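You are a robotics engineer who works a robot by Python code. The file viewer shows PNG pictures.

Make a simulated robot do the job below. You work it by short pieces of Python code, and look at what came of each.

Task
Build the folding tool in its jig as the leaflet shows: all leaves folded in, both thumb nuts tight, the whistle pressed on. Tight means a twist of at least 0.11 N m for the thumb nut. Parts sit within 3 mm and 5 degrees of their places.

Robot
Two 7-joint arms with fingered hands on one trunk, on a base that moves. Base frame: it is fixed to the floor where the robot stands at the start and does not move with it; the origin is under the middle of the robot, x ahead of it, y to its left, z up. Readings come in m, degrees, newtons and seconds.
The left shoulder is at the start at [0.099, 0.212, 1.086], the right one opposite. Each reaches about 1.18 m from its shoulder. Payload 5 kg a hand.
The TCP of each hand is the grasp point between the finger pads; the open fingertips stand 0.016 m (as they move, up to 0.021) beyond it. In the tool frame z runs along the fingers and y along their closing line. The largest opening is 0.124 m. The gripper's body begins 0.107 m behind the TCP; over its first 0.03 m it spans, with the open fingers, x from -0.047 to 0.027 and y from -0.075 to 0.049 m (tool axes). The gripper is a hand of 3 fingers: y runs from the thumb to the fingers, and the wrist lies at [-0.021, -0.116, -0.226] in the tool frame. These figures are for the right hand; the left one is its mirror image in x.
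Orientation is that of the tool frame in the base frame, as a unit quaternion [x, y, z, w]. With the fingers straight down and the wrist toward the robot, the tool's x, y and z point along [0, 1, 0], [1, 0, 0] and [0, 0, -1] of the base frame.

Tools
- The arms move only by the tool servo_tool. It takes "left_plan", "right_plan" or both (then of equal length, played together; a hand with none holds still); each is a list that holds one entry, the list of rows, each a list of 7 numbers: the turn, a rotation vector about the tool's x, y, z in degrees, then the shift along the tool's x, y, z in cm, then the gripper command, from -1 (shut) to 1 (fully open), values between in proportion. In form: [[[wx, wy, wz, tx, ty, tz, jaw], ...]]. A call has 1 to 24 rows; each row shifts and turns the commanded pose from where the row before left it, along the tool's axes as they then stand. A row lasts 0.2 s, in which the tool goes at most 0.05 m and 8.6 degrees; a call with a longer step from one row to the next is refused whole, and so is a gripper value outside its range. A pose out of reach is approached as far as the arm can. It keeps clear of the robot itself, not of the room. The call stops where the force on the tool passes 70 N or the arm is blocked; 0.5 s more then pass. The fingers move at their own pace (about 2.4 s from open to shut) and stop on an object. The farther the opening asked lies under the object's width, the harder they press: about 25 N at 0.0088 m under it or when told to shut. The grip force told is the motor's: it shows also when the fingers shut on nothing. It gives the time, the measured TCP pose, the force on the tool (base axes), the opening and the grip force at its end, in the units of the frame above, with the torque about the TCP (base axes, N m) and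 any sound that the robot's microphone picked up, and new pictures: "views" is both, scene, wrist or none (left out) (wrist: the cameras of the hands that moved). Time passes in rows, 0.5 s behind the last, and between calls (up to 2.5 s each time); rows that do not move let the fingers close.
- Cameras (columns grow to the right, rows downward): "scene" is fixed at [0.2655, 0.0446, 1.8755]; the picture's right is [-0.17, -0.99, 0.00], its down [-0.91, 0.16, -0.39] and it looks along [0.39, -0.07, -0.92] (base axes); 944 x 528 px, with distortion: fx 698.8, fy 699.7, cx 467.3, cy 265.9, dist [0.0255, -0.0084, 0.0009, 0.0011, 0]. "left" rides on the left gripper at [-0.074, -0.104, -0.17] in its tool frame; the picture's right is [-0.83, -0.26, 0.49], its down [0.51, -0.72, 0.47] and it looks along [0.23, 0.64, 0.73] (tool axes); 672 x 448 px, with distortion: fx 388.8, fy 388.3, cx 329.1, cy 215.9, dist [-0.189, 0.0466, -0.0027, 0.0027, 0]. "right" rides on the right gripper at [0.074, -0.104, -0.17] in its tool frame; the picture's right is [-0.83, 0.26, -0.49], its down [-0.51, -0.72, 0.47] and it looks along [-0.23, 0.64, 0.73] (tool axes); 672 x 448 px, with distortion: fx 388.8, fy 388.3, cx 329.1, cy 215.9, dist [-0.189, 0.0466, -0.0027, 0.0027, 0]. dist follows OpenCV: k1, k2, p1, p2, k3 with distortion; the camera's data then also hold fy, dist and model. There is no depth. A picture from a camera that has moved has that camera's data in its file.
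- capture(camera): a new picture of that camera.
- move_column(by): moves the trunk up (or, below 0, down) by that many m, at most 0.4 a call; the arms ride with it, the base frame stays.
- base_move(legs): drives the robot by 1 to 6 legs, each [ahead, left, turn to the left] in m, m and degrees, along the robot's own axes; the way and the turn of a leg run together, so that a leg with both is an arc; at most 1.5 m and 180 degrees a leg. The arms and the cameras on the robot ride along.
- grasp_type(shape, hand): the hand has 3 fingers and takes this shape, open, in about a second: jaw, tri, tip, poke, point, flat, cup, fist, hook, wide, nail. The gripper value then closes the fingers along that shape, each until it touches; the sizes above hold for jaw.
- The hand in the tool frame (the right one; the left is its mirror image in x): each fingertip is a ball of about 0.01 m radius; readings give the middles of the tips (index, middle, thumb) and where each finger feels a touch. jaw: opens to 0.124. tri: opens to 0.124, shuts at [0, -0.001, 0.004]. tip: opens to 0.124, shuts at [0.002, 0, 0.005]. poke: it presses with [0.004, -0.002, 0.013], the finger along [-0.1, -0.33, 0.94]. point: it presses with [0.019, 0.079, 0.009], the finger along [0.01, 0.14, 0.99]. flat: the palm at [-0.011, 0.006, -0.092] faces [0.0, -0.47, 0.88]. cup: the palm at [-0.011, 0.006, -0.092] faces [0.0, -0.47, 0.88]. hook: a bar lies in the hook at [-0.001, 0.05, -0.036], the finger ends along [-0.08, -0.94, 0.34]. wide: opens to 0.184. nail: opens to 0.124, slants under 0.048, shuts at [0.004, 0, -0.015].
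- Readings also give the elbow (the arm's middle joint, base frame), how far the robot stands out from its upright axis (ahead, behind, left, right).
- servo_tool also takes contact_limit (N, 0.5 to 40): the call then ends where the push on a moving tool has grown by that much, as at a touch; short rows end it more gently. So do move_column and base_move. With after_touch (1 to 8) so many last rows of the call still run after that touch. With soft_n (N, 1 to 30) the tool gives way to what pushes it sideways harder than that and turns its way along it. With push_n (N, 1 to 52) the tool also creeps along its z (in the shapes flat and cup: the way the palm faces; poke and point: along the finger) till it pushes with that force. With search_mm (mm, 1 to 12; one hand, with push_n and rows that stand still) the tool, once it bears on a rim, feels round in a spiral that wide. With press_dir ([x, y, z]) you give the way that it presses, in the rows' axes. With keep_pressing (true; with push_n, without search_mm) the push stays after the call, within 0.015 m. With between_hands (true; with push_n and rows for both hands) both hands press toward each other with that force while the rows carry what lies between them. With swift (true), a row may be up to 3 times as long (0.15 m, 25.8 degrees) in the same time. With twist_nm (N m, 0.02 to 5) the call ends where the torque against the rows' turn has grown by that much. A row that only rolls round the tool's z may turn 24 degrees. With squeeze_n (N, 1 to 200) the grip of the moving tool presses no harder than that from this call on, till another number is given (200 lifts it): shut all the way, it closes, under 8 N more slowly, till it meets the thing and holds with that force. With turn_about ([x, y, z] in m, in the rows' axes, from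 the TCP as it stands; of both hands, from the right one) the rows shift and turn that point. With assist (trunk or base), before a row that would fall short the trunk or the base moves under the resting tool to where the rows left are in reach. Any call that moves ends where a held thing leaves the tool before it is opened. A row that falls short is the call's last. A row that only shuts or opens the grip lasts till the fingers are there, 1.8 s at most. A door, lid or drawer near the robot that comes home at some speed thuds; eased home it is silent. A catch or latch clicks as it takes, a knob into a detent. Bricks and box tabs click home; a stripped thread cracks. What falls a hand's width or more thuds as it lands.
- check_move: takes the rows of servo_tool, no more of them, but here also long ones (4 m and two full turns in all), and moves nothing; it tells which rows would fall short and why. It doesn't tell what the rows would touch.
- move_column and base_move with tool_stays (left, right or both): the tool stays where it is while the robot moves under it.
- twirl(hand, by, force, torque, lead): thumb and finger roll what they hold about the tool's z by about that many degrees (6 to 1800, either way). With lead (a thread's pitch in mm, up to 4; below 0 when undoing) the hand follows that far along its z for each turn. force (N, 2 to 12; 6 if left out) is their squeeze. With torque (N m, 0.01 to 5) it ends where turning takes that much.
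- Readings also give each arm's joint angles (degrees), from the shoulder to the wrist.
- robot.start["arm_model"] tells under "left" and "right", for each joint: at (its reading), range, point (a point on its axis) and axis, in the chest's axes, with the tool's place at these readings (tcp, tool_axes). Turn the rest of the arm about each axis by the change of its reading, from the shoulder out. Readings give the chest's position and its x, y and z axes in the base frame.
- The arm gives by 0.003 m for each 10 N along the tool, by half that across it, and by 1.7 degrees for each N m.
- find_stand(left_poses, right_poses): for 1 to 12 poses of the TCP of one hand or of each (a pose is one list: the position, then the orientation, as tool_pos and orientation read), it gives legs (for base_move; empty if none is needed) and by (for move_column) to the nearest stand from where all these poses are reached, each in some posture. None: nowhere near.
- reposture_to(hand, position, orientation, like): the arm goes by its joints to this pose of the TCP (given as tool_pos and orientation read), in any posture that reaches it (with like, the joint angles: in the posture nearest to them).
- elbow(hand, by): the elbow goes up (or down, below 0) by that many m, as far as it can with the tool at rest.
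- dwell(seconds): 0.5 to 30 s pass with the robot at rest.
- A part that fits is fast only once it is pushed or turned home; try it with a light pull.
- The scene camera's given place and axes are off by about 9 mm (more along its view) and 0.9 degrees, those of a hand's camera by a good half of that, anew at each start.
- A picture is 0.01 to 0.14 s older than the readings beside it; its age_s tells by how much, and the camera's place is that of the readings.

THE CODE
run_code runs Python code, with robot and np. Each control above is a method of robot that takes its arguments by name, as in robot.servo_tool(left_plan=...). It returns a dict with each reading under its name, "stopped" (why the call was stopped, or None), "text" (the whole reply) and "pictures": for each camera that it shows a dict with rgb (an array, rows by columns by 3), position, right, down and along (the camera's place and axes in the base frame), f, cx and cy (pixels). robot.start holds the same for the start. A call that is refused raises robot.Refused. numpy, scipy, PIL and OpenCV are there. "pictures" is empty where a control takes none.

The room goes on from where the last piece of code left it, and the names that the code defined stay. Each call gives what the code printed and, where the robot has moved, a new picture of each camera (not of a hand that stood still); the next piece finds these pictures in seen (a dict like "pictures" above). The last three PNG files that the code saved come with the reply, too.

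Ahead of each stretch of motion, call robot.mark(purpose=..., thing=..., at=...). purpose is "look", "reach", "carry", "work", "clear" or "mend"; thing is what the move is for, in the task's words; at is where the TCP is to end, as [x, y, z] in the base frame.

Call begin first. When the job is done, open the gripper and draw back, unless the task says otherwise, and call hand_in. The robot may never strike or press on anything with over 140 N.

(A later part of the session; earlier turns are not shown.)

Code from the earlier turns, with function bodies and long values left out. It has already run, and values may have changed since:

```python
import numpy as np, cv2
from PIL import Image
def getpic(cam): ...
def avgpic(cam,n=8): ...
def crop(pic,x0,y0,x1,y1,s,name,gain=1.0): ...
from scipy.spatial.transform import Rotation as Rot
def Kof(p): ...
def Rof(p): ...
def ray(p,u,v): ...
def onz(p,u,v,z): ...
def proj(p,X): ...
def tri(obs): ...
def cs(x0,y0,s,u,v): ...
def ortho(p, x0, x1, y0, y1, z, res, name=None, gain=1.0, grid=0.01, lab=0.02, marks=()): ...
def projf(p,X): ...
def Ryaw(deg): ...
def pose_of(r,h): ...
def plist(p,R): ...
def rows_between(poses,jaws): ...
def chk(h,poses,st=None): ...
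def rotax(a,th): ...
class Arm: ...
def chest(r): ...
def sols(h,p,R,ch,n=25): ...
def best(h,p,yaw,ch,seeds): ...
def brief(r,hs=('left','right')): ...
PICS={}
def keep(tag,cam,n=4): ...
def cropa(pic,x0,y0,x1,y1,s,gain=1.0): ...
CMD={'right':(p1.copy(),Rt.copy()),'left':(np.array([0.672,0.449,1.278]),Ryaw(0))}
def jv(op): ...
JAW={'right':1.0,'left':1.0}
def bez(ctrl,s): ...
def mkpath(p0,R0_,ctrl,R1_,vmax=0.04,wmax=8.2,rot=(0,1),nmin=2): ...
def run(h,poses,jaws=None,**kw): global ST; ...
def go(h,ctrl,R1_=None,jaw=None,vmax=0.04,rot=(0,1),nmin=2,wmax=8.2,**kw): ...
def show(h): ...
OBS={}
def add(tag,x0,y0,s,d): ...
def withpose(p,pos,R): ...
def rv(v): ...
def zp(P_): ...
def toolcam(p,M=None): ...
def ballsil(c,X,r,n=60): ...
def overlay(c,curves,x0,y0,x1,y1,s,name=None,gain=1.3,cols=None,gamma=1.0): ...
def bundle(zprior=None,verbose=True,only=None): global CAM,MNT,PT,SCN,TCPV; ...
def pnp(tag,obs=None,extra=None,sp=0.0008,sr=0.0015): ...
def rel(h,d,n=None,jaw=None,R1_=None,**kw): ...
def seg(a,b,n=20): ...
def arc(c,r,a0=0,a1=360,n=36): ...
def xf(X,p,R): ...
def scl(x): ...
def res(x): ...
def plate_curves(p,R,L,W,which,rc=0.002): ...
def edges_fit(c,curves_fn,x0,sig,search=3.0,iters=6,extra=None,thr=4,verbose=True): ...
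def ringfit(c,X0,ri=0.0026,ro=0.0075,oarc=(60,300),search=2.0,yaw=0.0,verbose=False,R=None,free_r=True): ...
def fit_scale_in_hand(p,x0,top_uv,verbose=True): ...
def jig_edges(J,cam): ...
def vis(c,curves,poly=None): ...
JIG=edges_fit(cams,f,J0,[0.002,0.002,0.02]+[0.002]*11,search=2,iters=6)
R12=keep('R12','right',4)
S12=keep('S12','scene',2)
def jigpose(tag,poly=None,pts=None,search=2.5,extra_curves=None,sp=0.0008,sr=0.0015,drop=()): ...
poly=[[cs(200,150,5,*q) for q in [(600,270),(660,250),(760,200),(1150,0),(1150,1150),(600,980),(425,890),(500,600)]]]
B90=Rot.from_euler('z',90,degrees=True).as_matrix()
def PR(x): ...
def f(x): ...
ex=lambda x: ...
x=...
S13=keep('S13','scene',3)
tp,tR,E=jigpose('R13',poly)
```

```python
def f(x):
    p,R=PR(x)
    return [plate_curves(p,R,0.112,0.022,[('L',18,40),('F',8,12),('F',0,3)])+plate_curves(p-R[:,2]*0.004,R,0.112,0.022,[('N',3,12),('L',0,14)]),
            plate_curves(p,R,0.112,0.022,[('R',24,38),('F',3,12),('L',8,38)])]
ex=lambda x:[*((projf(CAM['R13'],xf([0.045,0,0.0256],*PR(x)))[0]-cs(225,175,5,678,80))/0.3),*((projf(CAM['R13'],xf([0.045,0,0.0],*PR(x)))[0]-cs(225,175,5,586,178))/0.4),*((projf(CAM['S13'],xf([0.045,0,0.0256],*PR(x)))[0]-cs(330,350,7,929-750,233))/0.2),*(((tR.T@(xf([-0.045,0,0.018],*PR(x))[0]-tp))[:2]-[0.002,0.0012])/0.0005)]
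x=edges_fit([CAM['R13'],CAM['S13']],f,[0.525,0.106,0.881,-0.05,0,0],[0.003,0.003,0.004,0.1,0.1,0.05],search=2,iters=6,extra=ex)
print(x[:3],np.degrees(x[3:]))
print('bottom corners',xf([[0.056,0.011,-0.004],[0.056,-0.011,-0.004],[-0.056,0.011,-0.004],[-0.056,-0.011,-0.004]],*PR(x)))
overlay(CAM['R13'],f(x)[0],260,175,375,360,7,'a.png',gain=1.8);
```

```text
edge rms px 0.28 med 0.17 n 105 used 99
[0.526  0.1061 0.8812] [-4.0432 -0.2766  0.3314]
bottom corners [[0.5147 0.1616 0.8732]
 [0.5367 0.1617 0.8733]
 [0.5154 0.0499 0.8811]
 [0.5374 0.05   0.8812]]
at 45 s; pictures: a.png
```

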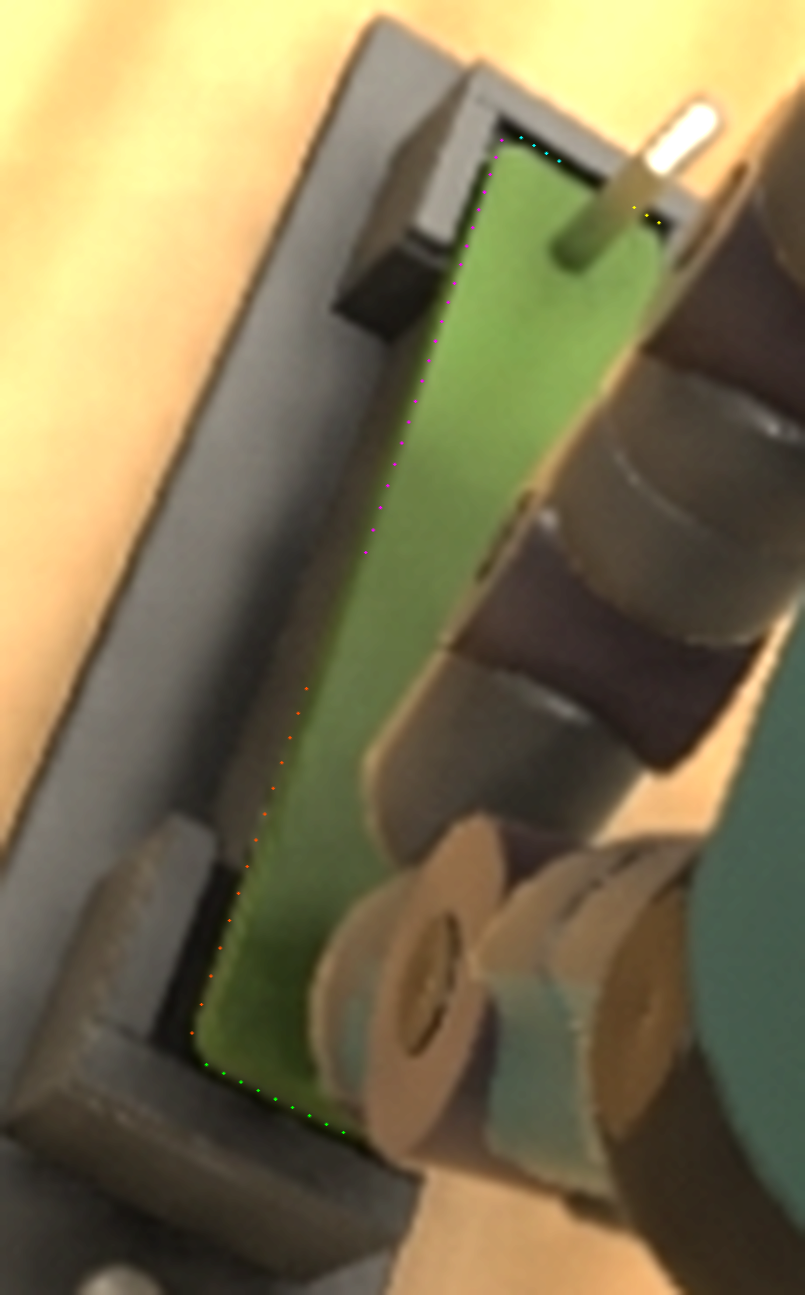

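```python
def rels(h,ds,jaw=None,**kw):
    p0,R0_=CMD[h]; return run(h,[(p0,R0_)]+[(p0+np.array(d,float),R0_) for d in ds],jaw,**kw)
rels('right',[[-0.001,0.0009,-0.001],[-0.0015,0.0014,-0.0028],[-0.0015,0.0014,-0.005],[-0.0015,0.0014,-0.007],[-0.0015,0.0014,-0.0087]],contact_limit=3)
show('right')
R14=keep('R14','right',4);S14=keep('S14','scene',3);CAM['S14']=withpose(S14,*SCN)
tp,tR,E=jigpose('R14',poly)
Image.fromarray(np.hstack([overlay(CAM['R14'],[],240,165,375,390,5,gain=1.8),np.vstack([overlay(CAM['S14'],[],330,350,450,420,7,gain=1.6),np.zeros((635,840,3),np.uint8)])])).save('a.png')
```

```text
t 46.5 right [0.5263 0.0621 0.9008] -cmd mm [-0.5  0.2  0.5] ypr [89.89  0.    0.  ] F [-0.1, 0.0, -1.3] T [0.02, 0.02, -0.04] open 0.0011 grip 14.0
   q [106.1, 47.0, -77.8, 110.2, 99.6, -62.1, -32.3] elbow [0.3096, -0.4259, 1.0964] tips [[0.0033, 0.0092, 0.0044], [-0.0138, -0.0034, -0.0717], [0.0014, -0.0093, 0.0027]]
    ['right_touch: [[0.0016, 0.0032, 0.006], -, [0.0015, -0.0016, 0.0038]]', "right joints allow a turn about the tool's z of: [170.0, -160.0]"]
edge rms px 0.17 med 0.10 n 74 used 55
R14 tcp [0.5253 0.0626 0.9008] d [-1.04  0.5  -0.01 -0.01  0.01  0.  ]
at 47 s; pictures: scene, right, a.png
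```

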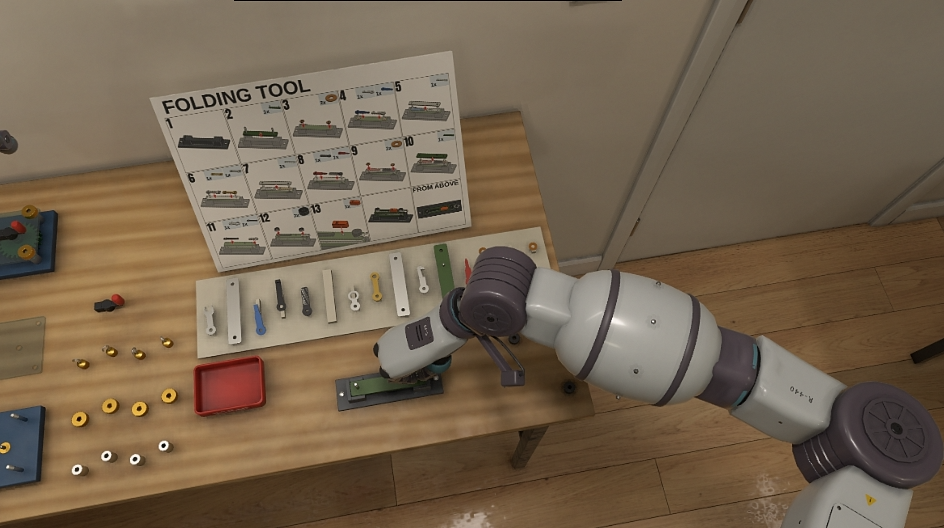

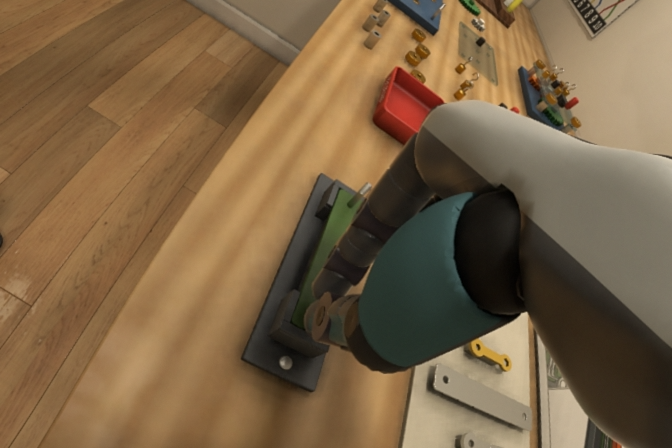

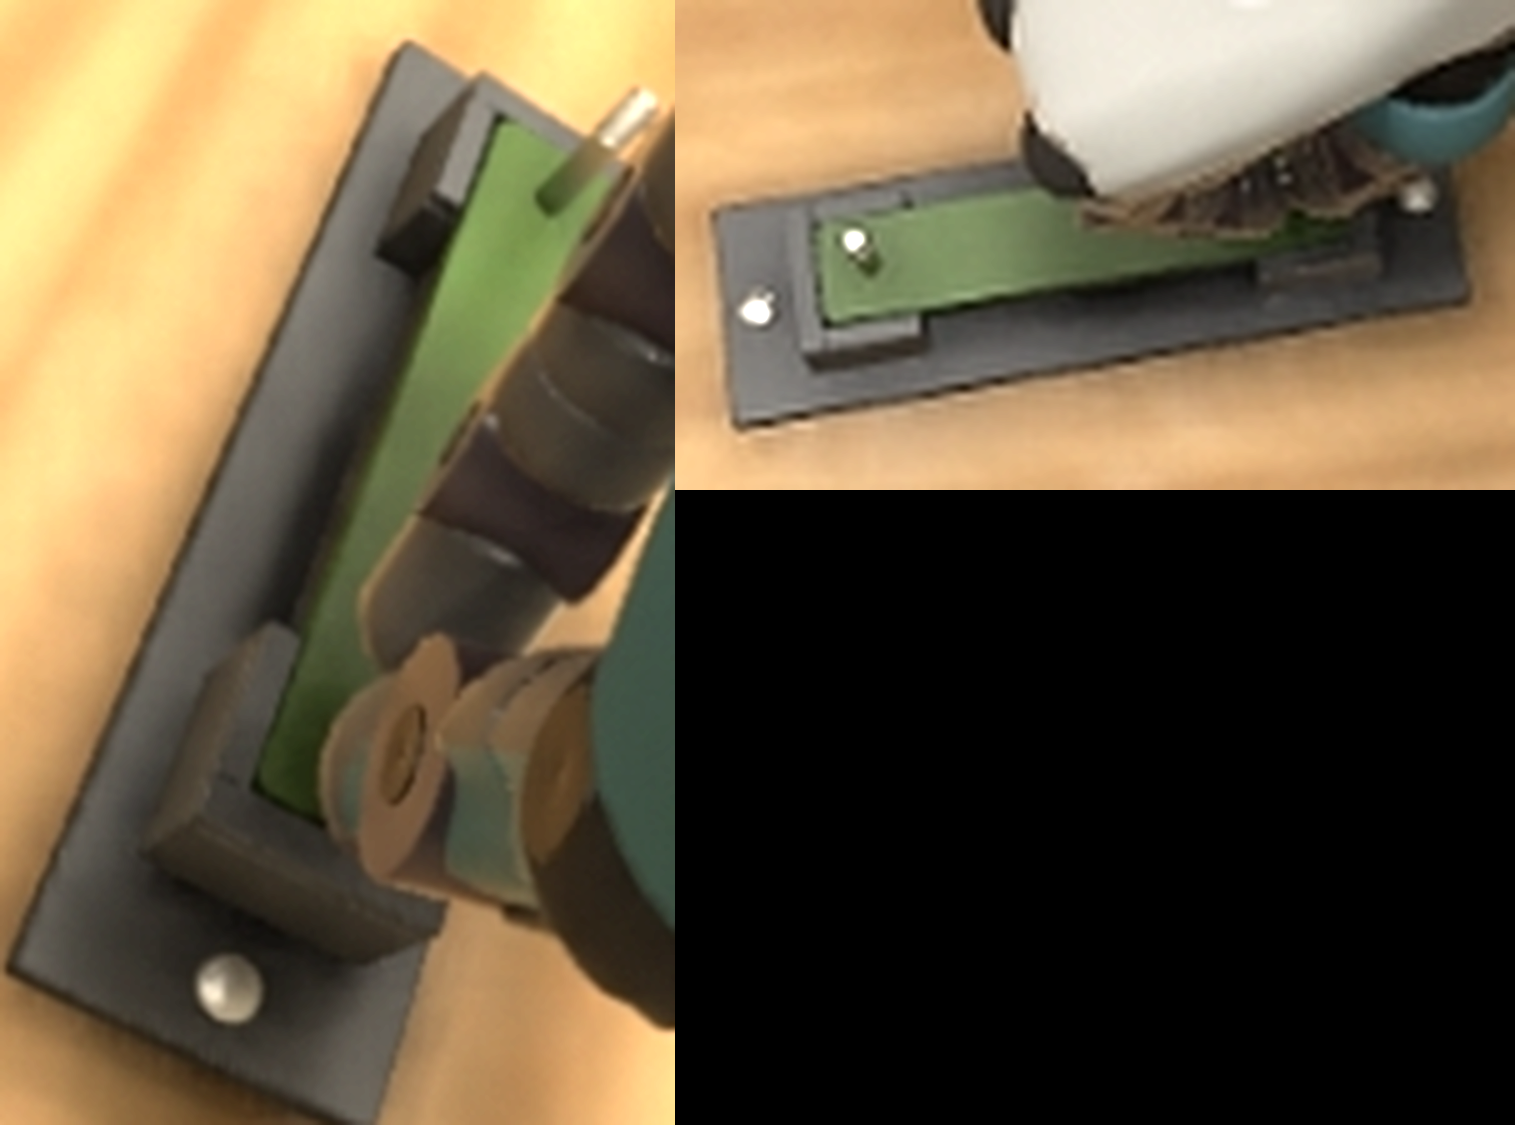

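```python
robot.mark(purpose='clear',thing='base scale (green, with posts)',at=[0.5253,0.0626,0.93])
rels('right',[[0,0,-0.0004],[0,0,-0.0006],[0,0,-0.0006],[0,0,0.0005],[0,0,0.004],[0,0,0.012],[0,0,0.022],[0,0,0.028]],jv(0.022))
show('right')
R15=keep('R15','right',4);S15=keep('S15','scene',3);CAM['S15']=withpose(S15,*SCN)
Image.fromarray(np.hstack([overlay(R15,[],205,185,375,410,5,gain=1.8),np.vstack([overlay(CAM['S15'],[],330,350,450,420,7,gain=1.6),np.zeros((635,840,3),np.uint8)])])).save('a.png')
ortho(CAM['R2'],0.62,0.79,-0.19,0.0,0.8587,0.0002,'b.png',1.2,0.005,0.01);
```

```text
t 49.5 right [0.5273 0.0626 0.9293] -cmd mm [0.5 0.7 1. ] ypr [89.89 -0.   -0.11] F [-0.1, 0.8, 0.0] T [0.03, 0.0, -0.03] open 0.0217 grip 0.0
   q [107.7, 46.8, -76.2, 110.3, 101.0, -64.2, -31.3] elbow [0.3124, -0.4236, 1.1084] tips [[0.0018, 0.0209, 0.0053], [-0.0126, -0.0047, -0.0575], [0.0009, -0.0225, 0.0044]]
    ["right joints allow a turn about the tool's z of: [180.0, -160.0]"]
at 50 s; pictures: scene, right, a.png, b.png
```

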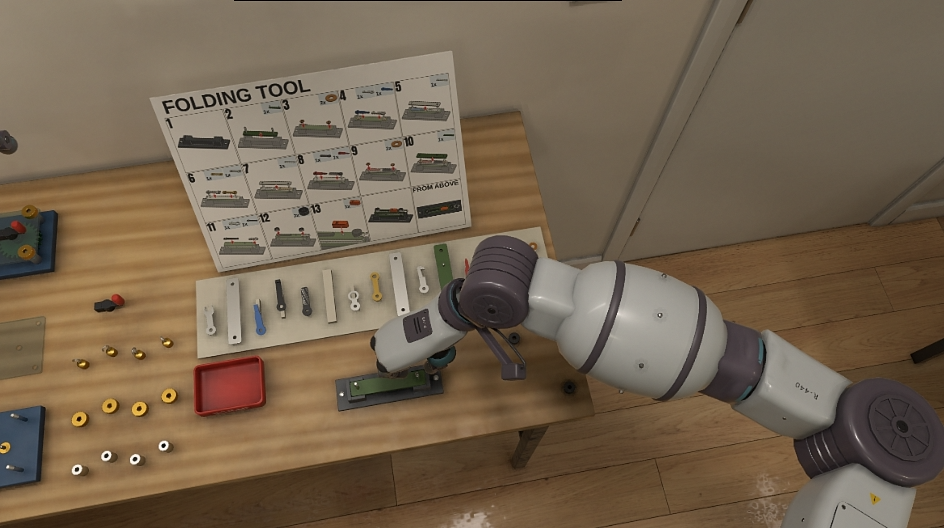

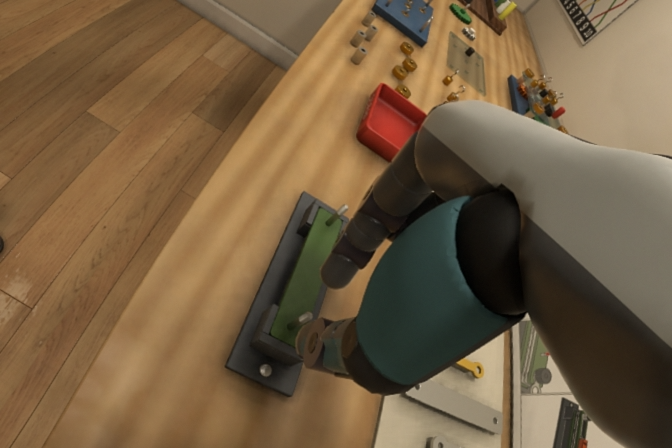

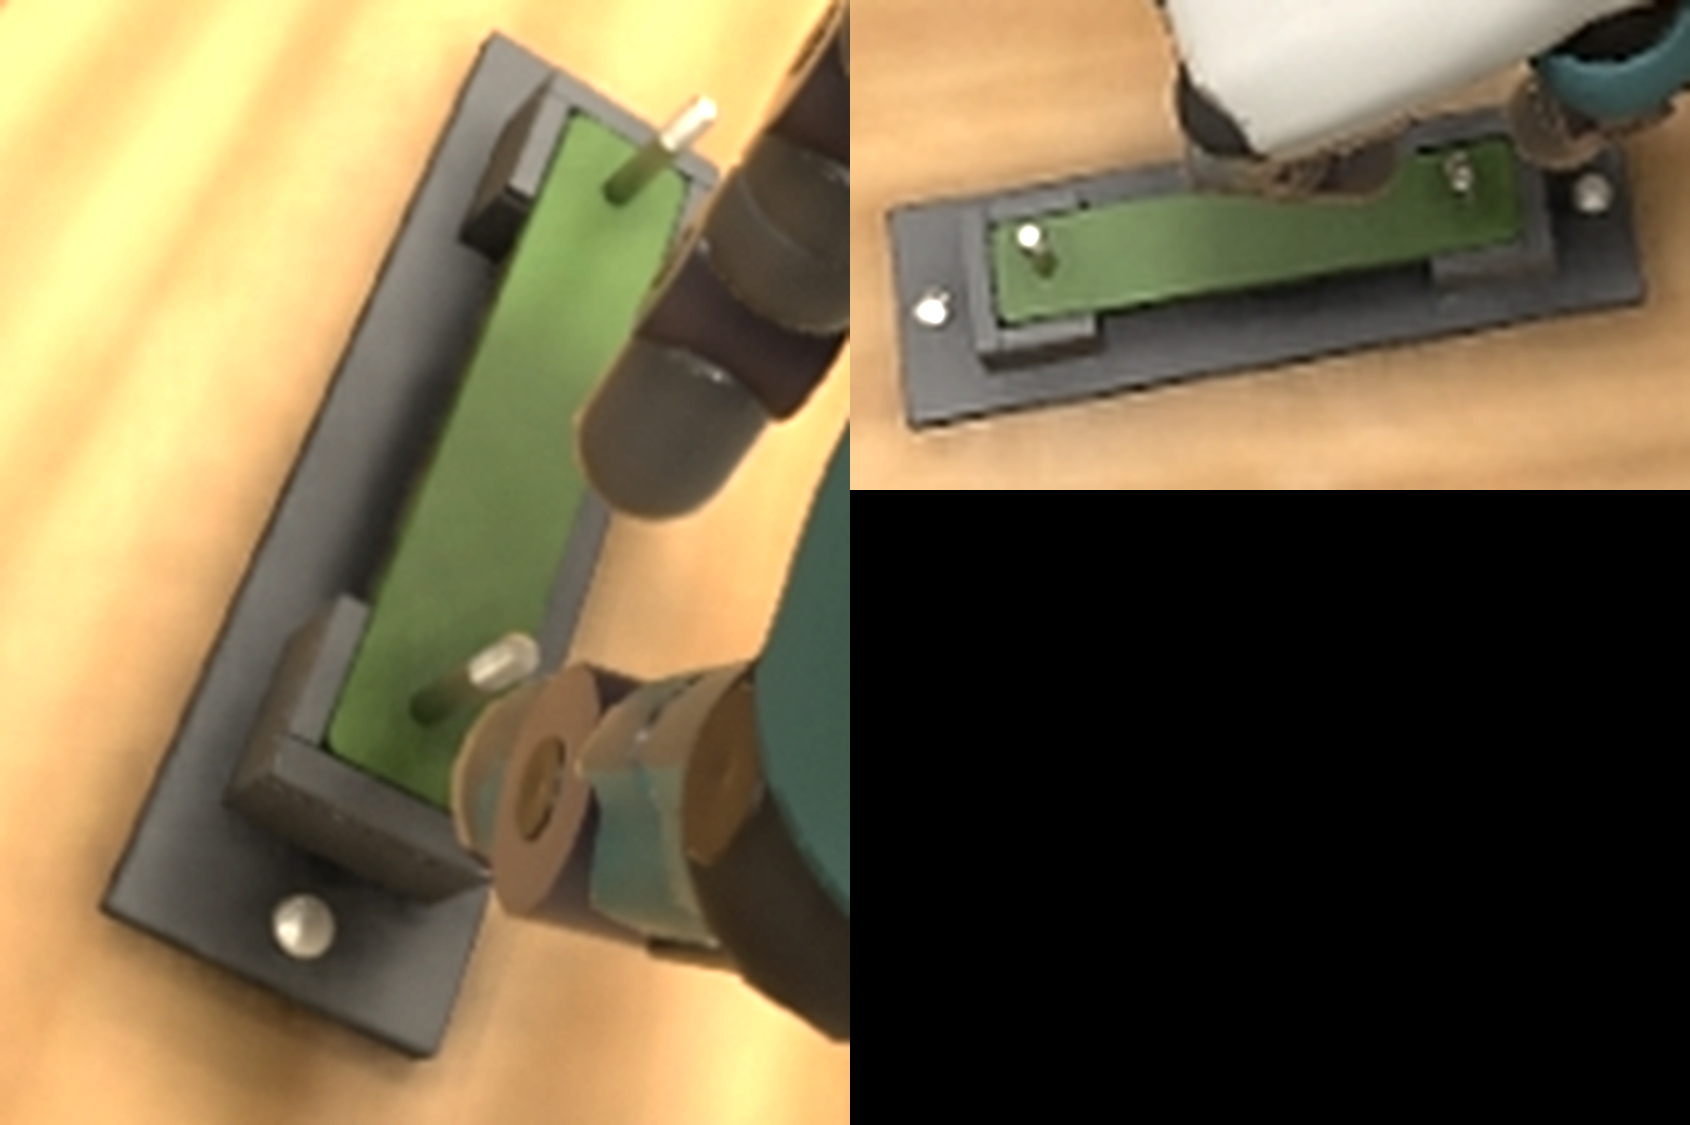

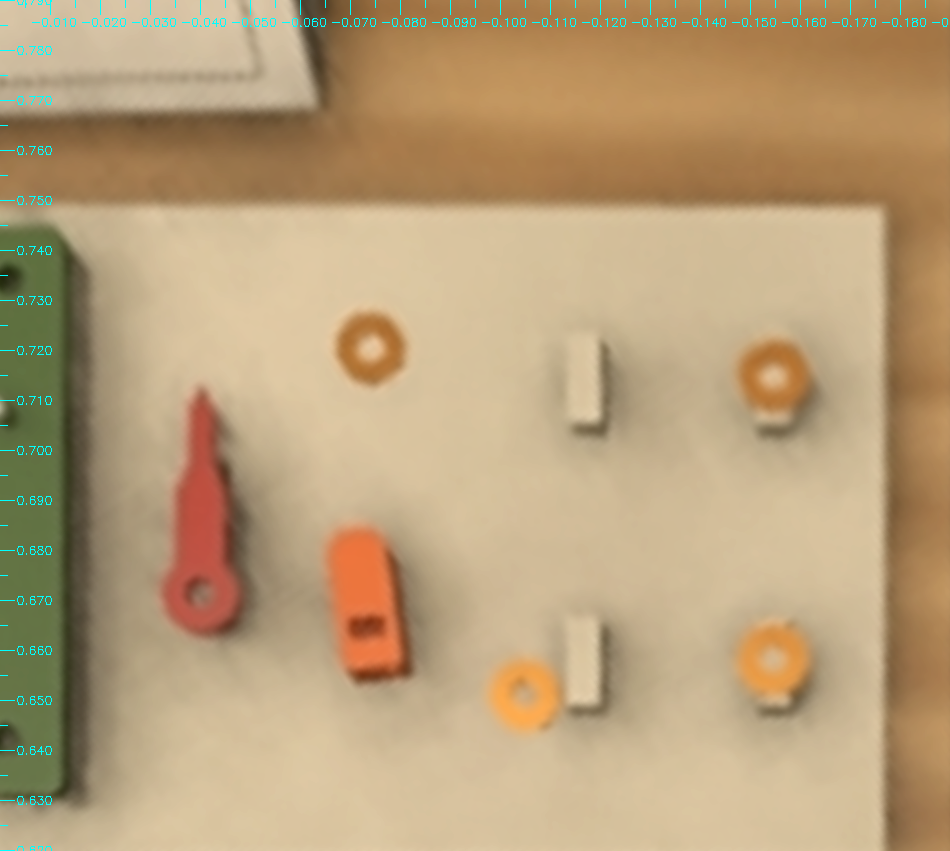

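```python
poly15=[[cs(205,185,5,*q) for q in [(570,110),(690,80),(760,150),(850,0),(1500,0),(1500,1125),(700,1000),(440,830),(325,750),(480,290)]]]
tp,tR,E=jigpose('R15',poly15)
print('postL',tri([(CAM['R15'],*cs(205,185,5,704,107)),(CAM['S15'],*cs(330,350,7,1029-850,237))]),'postR',tri([(CAM['R15'],*cs(205,185,5,522,650)),(CAM['S15'],*cs(330,350,7,1458-850,166))]))
print('feet',onz(CAM['R15'],*cs(205,185,5,619,190),0.8775),onz(CAM['R15'],*cs(205,185,5,426,707),0.8775))
print('leaflet BR',onz(CAM['S0'],470.5,226.5,0.858),'BL',onz(CAM['S0'],218,271.5,0.858),'TR',tri([(CAM['S0'],452.5,51),(CAM['R3'],581,82),(CAM['R2'],219,1.5)]))
NP=np.array([0.004,-0.0005,0.0])
def tcp_for(xy,R,z,off=NP):
    p=np.array([xy[0],xy[1],0.])-R@np.array([off[0],off[1],0]);p[2]=z;return p
Rw=Ryaw(47);hov=tcp_for(PT['w1'],Rw,0.876)
robot.mark(purpose='reach',thing='washer',at=[float(v) for v in tcp_for(PT['w1'],Rw,0.853)])
ST=robot.grasp_type(shape='nail',hand='right'); JAW['right']=1.0
go('right',[[0.56,0.04,0.96],hov+[-0.02,0,0.075],hov],Rw,jv(0.024),vmax=0.03,nmin=12)
show('right')
R16=keep('R16','right',4);S16=keep('S16','scene',3);CAM['S16']=withpose(S16,*SCN)
crop(R16,200,170,460,430,4.5,'a.png',1.3)
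crop(S16,330,350,450,420,10,'b.png',1.5)
```

```text
edge rms px 0.17 med 0.07 n 70 used 70
R15 tcp [0.5266 0.0639 0.9288] d [-0.71  1.29 -0.5  -0.06  0.01  0.03]
postL (array([0.5253, 0.1531, 0.9032]), [0.00018939401129179653, 0.00018939401129178438]) postR (array([0.5247, 0.0632, 0.9032]), [7.434167792177477e-05, 7.434167792179265e-05])
feet [0.5256 0.1532 0.8775] [0.5245 0.0627 0.8775]
leaflet BR [ 0.7682 -0.0623  0.858 ] BL [0.7593 0.3549 0.858 ] TR (array([ 0.918 , -0.0601,  1.1179]), [0.00029235097820368784, 0.0010039220517992526, 0.00074378807190478])
t 53.7 right [ 0.7243 -0.0779  0.8773] -cmd mm [ 0.7 -1.5  1.3] ypr [46.93 -0.11  0.04] F [-0.8, -0.2, 0.2] T [0.02, -0.05, 0.01] open 0.0253 grip 0.0
   q [107.4, 48.6, -79.5, 89.7, 86.1, -53.1, -8.3] elbow [0.3003, -0.4368, 1.1052] tips [[0.0043, 0.0232, -0.0152], [-0.0132, -0.0039, -0.0572], [0.0032, -0.0226, -0.0171]]
    ["right joints allow a turn about the tool's z of: [180.0, -150.0]"]
at 54 s; pictures: scene, right, a.png, b.png
```

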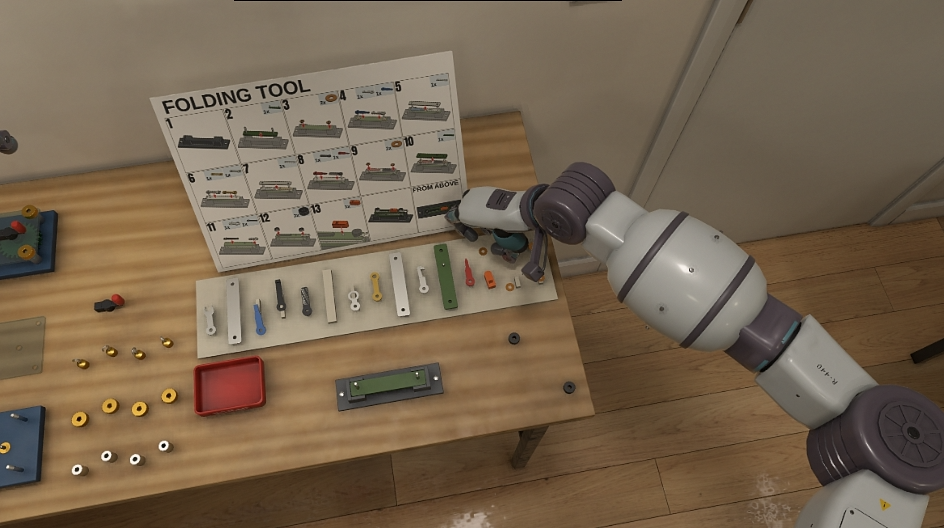

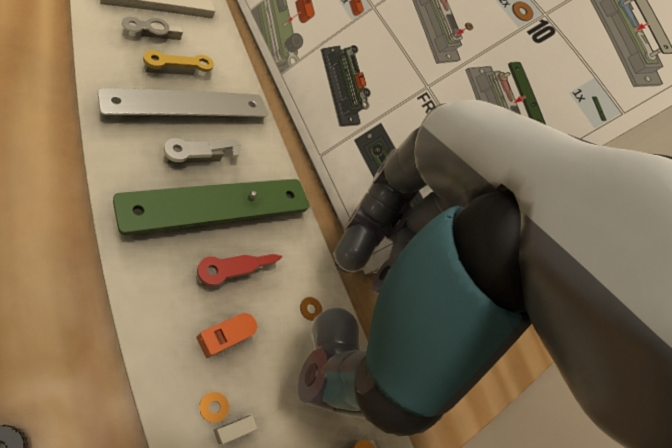

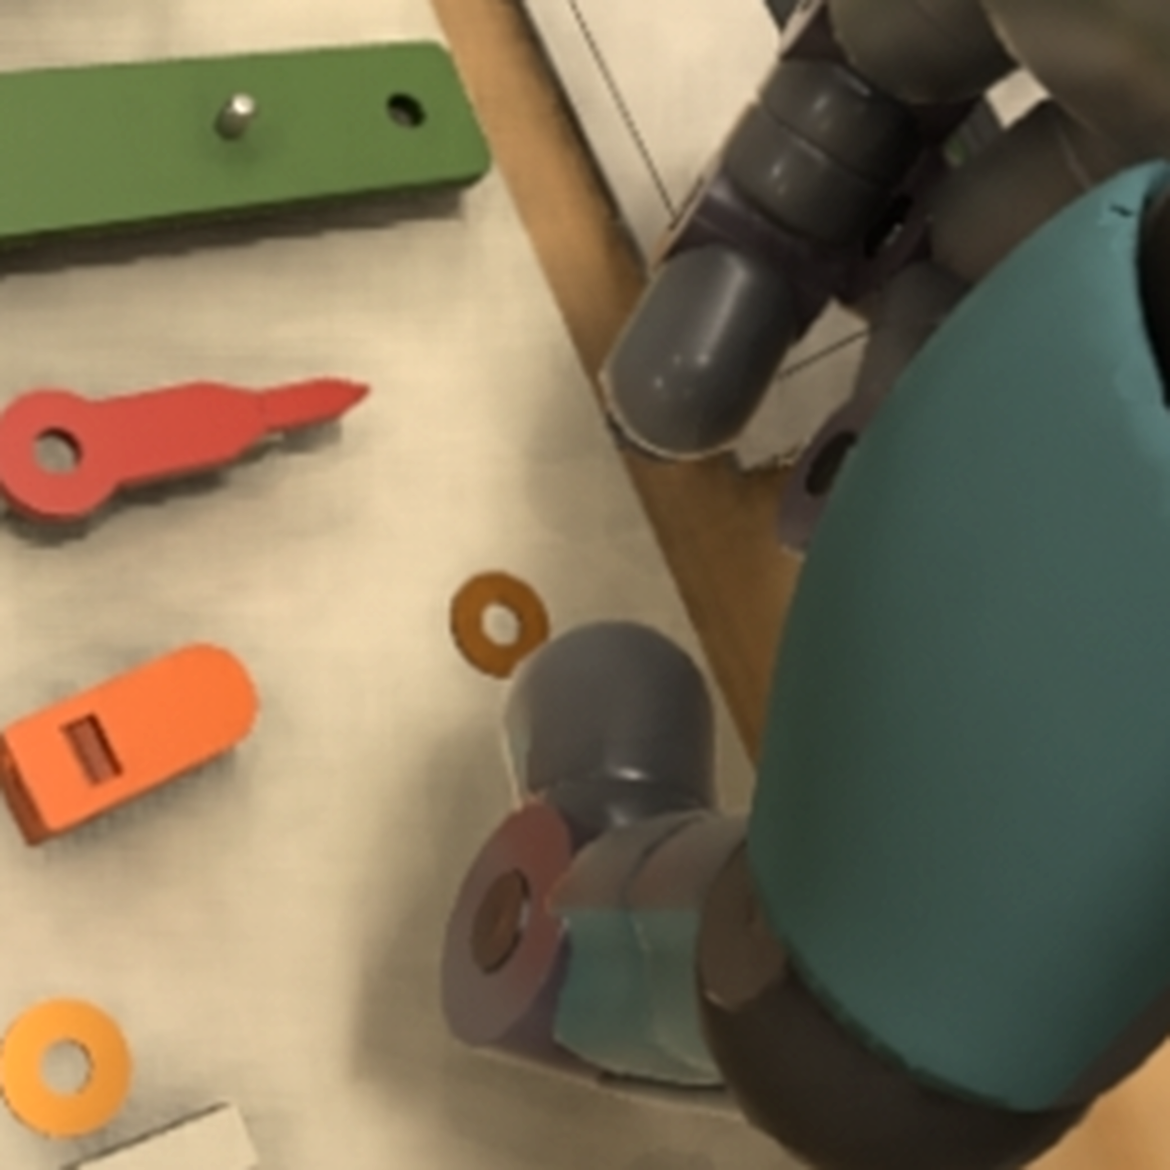

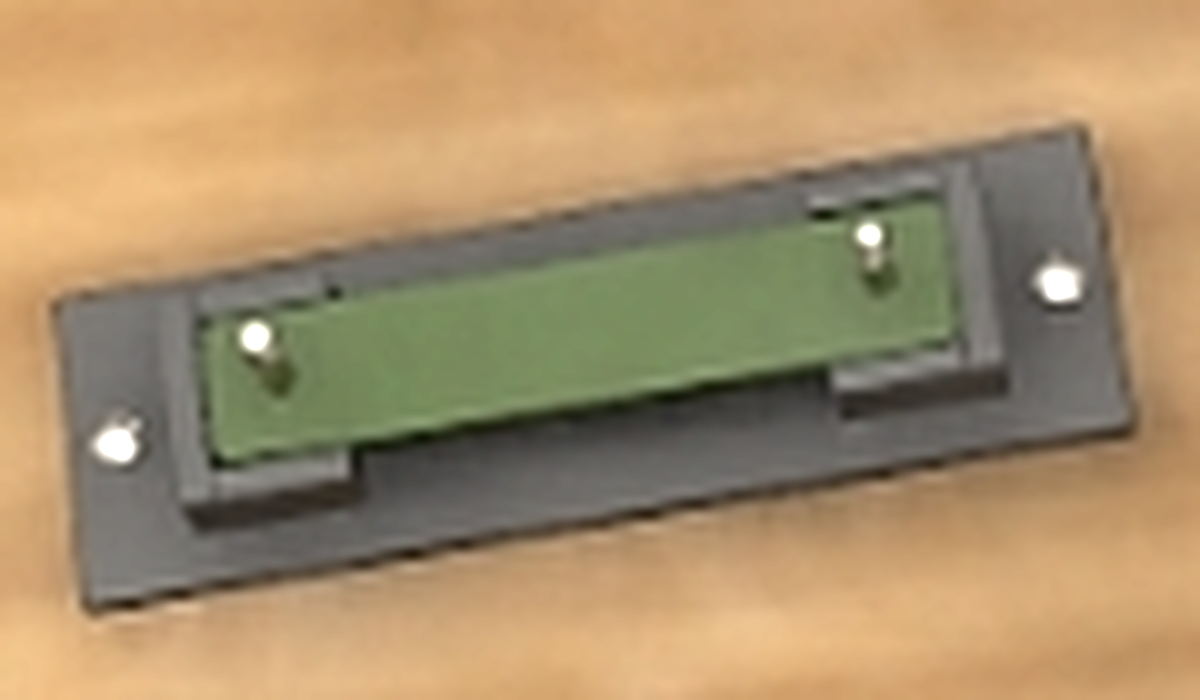

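```python
POST={'L':np.array([0.5253,0.1531,0.9032]),'R':np.array([0.5247,0.0632,0.9032])}
def nomcam(tag):
    p=PICS[tag];m=MNT[p['cam']];return withpose(p,p['tp']+p['tR']@m[0],p['tR']@m[1])
SHAPE={k:(0.0026,0.0075,(50,310)) for k in ('wrench','blue','clip','file','ring','yeln','opener','red')}
SHAPE.update({k:(0.0026,0.007,(0,360)) for k in ('w1','w2','w3','w4')})
SHAPE.update({k:(0.0025,0,None) for k in ('l1n','l1f','l2n','l2f','topn','topf')})
def observe(tag,names,name='a.png',search=3.0,store=True):
    c=CAM.get(tag) or nomcam(tag);ims=[];out={}
    for k in names:
        ri,ro,oa=SHAPE[k]
        X,a,b,cv=ringfit(c,PT[k],ri,ro,oa,search=search)
        uv=projf(c,X)[0];out[k]=X
        if store: OBS[(tag,k)]=tuple(uv)
        print(k,np.round((X-PT[k])*1000,2),'r',round(a*1000,2),round(b*1000,2))
        u,v=np.round(uv).astype(int);u=int(np.clip(u,20,651));v=int(np.clip(v,20,427))
        ims.append(overlay(c,cv,u-20,v-20,u+20,v+20,8))
    while len(ims)%5: ims.append(np.zeros_like(ims[0]))
    if name: Image.fromarray(np.vstack([np.hstack(ims[i:i+5]) for i in range(0,len(ims),5)])).save(name)
    return out
observe('R16',['w1','w2','red','topn','topf','opener','l2n','l2f','yeln','ring'])
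OBS[('R16','stud')]=cs(200,170,4.5,241,104)
bundle(zp,only=['w1','w2','w3','w4','red','topn','topf','opener','l2n','l2f','yeln','ring','stud','mFR'])
```

```text
w1 [ 0.21 -0.89  0.  ] r 2.57 7.02
w2 [ 0.6  -0.78  0.  ] r 2.58 7.01
red [ 0.79 -0.61  0.  ] r 2.72 7.46
topn [ 0.69 -0.74  0.  ] r 2.81 7.0
topf [ 0.18 -0.83  0.  ] r 2.65 7.0
opener [ 0.42 -0.96  0.  ] r 2.63 7.47
l2n [ 0.47 -1.35  0.  ] r 2.76 7.0
l2f [-0.09 -1.38  0.  ] r 2.59 7.0
yeln [0.16 1.19 0.  ] r 2.55 7.48
ring [-0.04  0.04  0.  ] r 2.12 7.73
cost 76.39906400648444 mounts [[-0.2352  4.185  -0.1525  0.124   0.3546 -0.0496]
 [-2.0999 -2.4648  3.2037  0.082   0.4007  0.0856]
 [-4.1768  0.4647 33.3083 -0.0079  0.7004  0.1626]]
L0 [-0.1631 -0.1414 -0.2025 -0.0188  0.0016 -0.0406] [0.7875 0.3394 1.1792]
R16 [-0.4574  0.3123  0.2378  0.0519 -0.056  -0.0605] [ 0.7238 -0.0776  0.8775]
R2 [-0.0499 -0.2274  0.5071 -0.0167 -0.0254  0.0568] [ 0.61   -0.2672  1.1944]
R3 [ 0.5453 -0.2665  0.0646  0.0073 -0.0212  0.1227] [0.5804 0.0491 1.0202]
R4 [-0.6097  0.9938 -0.5055  0.0353  0.0335  0.0174] [0.6899 0.1955 0.8854]
R5 [ 0.2435 -0.133  -0.1664 -0.0148  0.026   0.0287] [0.6895 0.1841 0.9067]
R6 [-0.5321  0.0188  0.2327 -0.0845 -0.0383 -0.0245] [0.6912 0.1797 0.8856]
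R7 [ 0.7733  0.2419  0.1599  0.0025 -0.0184 -0.0303] [0.6913 0.182  0.8752]
R8 [ 0.0361 -0.4716 -0.089  -0.0221 -0.0238 -0.0074] [0.6915 0.1819 0.8996]
R9 [ 0.2467 -0.1972 -0.2803  0.0246  0.0772 -0.0426] [0.6428 0.1464 0.905 ]
l2f [0.7299 0.0691 0.8665] {'R3': [-0.0, 0.3], 'S0': [0.0, -0.0], 'R2': [-0.1, -0.0], 'R16': [0.2, -0.2]}
l2n [0.6401 0.0695 0.8665] {'R3': [-0.0, 0.0], 'S0': [0.1, -0.0], 'R16': [0.0, -0.1]}
mFR [ 0.7493 -0.1772  0.857 ] {'S0': [-0.1, 0.2], 'R2': [0.4, -0.1]}
opener [0.6691 0.032  0.8679] {'R3': [0.1, 0.1], 'S0': [-0.2, 0.0], 'R2': [0.1, 0.1], 'R16': [0.0, -0.0]}
red [ 0.6685 -0.0432  0.8684] {'S0': [-0.0, -0.2], 'R2': [-0.1, 0.0], 'R16': [-0.1, 0.1]}
ring [0.6597 0.1431 0.8656] {'R3': [0.0, 0.4], 'R4': [-0.0, -0.3], 'S0': [0.0, -0.1], 'R5': [-0.3, 0.1], 'R6': [-0.0, 0.0], 'R7': [0.1, 0.2], 'R8': [0.0, -0.2], 'R9': [-0.0, -0.3], 'R16': [0.1, 0.0]}
stud [ 0.7024 -0.0055  0.8743] {'R3': [0.1, -0.2], 'S0': [0.1, -0.4], 'R2': [-0.2, -0.3], 'R16': [-0.4, 0.2]}
topf [ 0.7299 -0.0057  0.8689] {'R3': [0.1, 0.1], 'S0': [-0.0, 0.1], 'R2': [-0.1, 0.1], 'R16': [0.1, -0.1]}
topn [ 0.6398 -0.0055  0.8689] {'R3': [0.1, -0.3], 'S0': [0.1, 0.1], 'R2': [0.1, -0.1], 'R9': [-0.1, -0.1], 'R16': [-0.1, 0.1]}
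w1 [ 0.7206 -0.0745  0.8586] {'S0': [0.1, 0.0], 'R2': [-0.0, 0.2], 'R16': [0.1, -0.1]}
w2 [ 0.6511 -0.1053  0.8587] {'S0': [-0.0, 0.1], 'R2': [0.1, 0.0], 'R16': [0.0, -0.0]}
w3 [ 0.7119 -0.1557  0.8663] {'S0': [-0.0, 0.1], 'R2': [0.1, -0.0]}
w4 [ 0.6561 -0.1557  0.8663] {'S0': [0.0, -0.1], 'R2': [-0.1, 0.1]}
yeln [0.6694 0.1067 0.8678] {'R3': [0.3, -0.0], 'S0': [0.3, 0.1], 'R5': [0.1, -0.0], 'R6': [0.2, 0.2], 'R7': [-0.1, -0.1], 'R8': [-0.0, -0.4], 'R16': [0.0, 0.1]}
[[0.7, -0.7], [-2.6, 0.6], [0.6, 0.7], [0.3, -0.2], [-0.8, 0.1], [1.1, 0.1], [-0.2, -0.1]]
at 54 s; pictures: a.png
```

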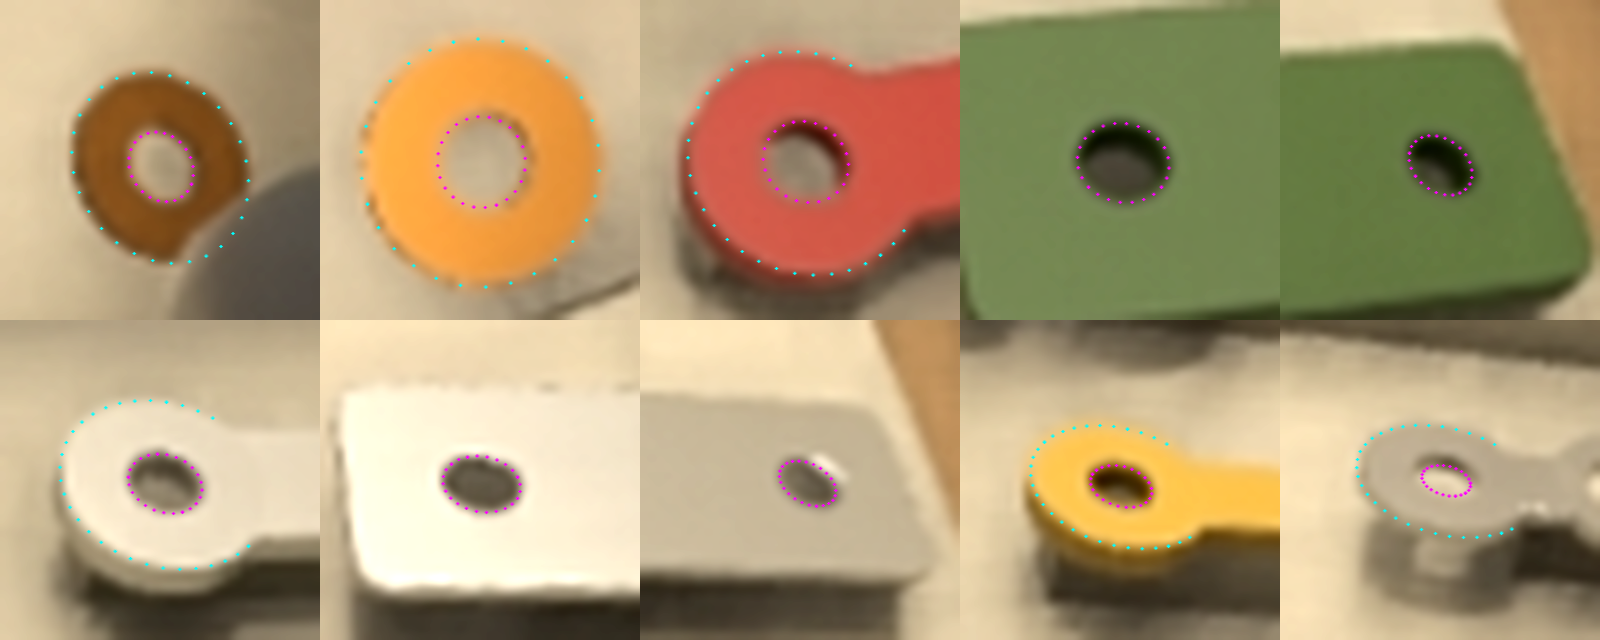

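```python
tp,tR=TCPV['R16']
tgt=tcp_for(PT['w1'],tR,0.8495,[0.0037,0.0003]);d=tgt-tp;print(d)
rels('right',[[d[0]*0.6,d[1]*0.6,-0.004],[d[0],d[1],-0.010],[d[0],d[1],-0.016],[d[0],d[1],-0.020],[d[0],d[1],-0.022],[d[0],d[1],-0.024],[d[0],d[1],-0.0255],[d[0],d[1],-0.027],[d[0],d[1],-0.028]],contact_limit=3)
show('right')
R17=keep('R17','right',3)
crop(R17,250,200,420,400,6,'a.png',1.5)
```

```text
[-0.0008  0.0004 -0.028 ]
!! stopped in row 9 (right hand): the force on the tool changed by as much as was asked; the commanded pose now lies on the row's line, as far along as the tool got []
t 56.3 right [ 0.7232 -0.0766  0.8506] -cmd mm [ 0.4 -0.6  2.6] ypr [47.08 -0.26 -0.02] F [0.2, 0.5, 1.9] T [0.04, -0.02, -0.02] open 0.0244 grip 0.1
   q [105.2, 48.3, -79.5, 89.3, 84.8, -51.4, -8.8] elbow [0.3018, -0.4313, 1.0976] tips [[0.0051, 0.0214, -0.0138], [-0.0132, -0.0039, -0.0572], [0.0032, -0.0226, -0.0171]]
    ['right_touch: [[0.0103, 0.0167, -0.0038], -, -]', "right joints allow a turn about the tool's z of: [180.0, -150.0]", "stopped in row 9 (right hand): the force on the tool changed by as much as was asked; the commanded pose now lies on the row's line, as far along as the tool got"]
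at 56 s; pictures: scene, right, a.png
```

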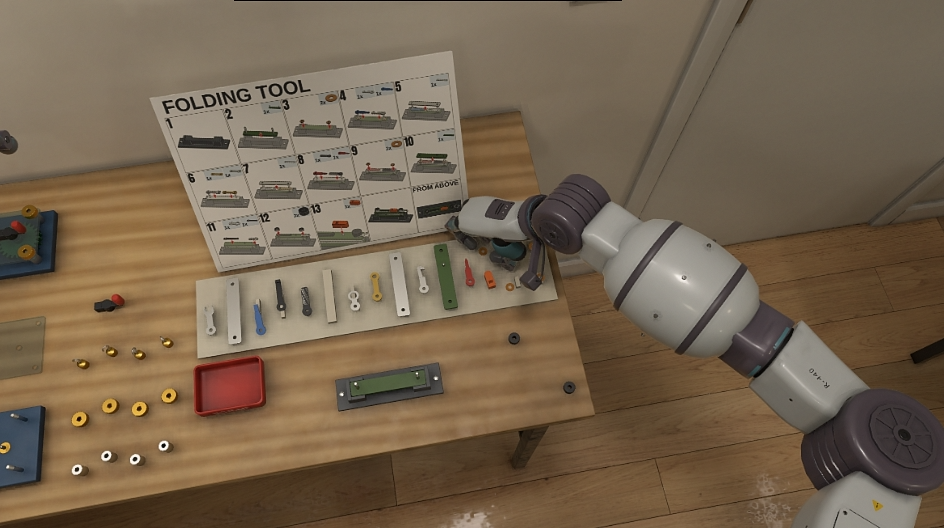

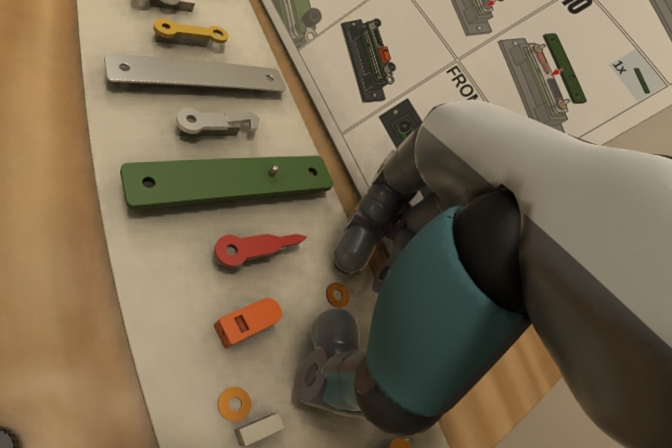

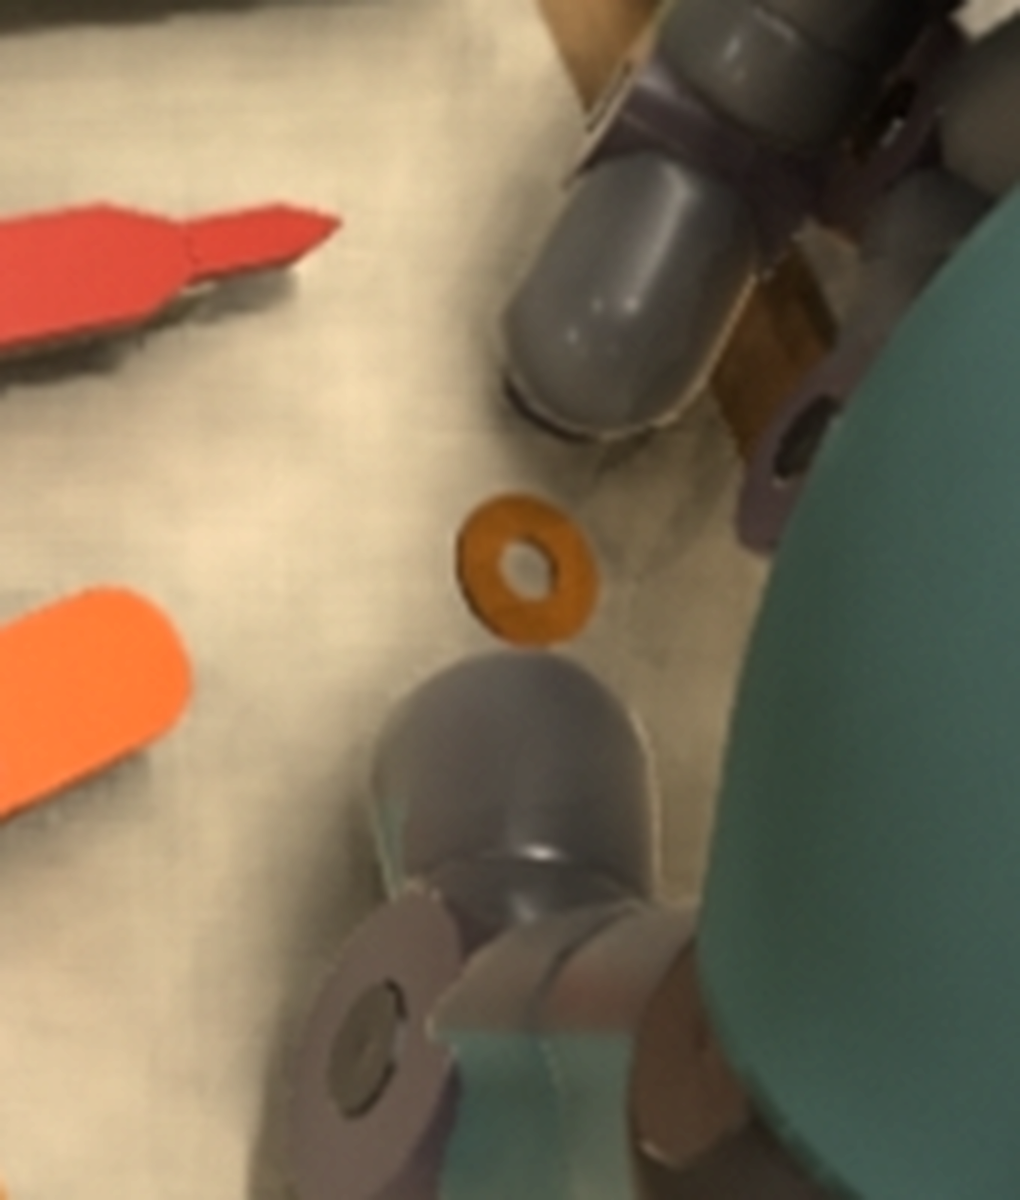

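```python
observe('R17',['w1','w2','red','topn','topf','opener','l2n','l2f','yeln'],name=None,search=3.5)
tp,tR=pnp('R17')
c=toolcam(R17)
print('washer in tool',onz(c,*OBS[('R17','w1')],-0.0048),'by model',tR.T@(PT['w1']-tp))
print(R17['tips'])
```

```text
w1 [ 0.24 -0.25  0.  ] r 2.52 7.02
w2 [ 0.62 -0.34  0.  ] r 2.61 7.05
red [ 0.51 -0.37  0.  ] r 2.68 7.45
topn [ 0.46 -0.44  0.  ] r 2.82 7.0
topf [ 0.26 -0.32  0.  ] r 2.66 7.0
opener [ 0.16 -0.6   0.  ] r 2.63 7.44
l2n [ 0.15 -0.88  0.  ] r 2.8 7.0
l2f [-0.16 -0.68  0.  ] r 2.73 7.0
yeln [-0.01 -0.77  0.  ] r 2.48 7.41
R17 tcp [ 0.7226 -0.0764  0.8509] d [-0.59  0.19  0.28  0.05 -0.02 -0.11] res [[0.2, -0.1], [-0.1, -0.0], [-0.2, 0.1], [-0.1, 0.2], [-0.1, 0.1], [0.1, -0.0], [0.1, -0.2], [0.1, -0.1], [0.1, 0.1]]
washer in tool [ 0.0016  0.0018 -0.0048] by model [ 0.0028  0.0001 -0.0078]
[[ 0.0051  0.0214 -0.0138]
 [-0.0132 -0.0039 -0.0572]
 [ 0.0032 -0.0226 -0.0171]]
at 56 s; pictures: none, as the robot has not moved
```

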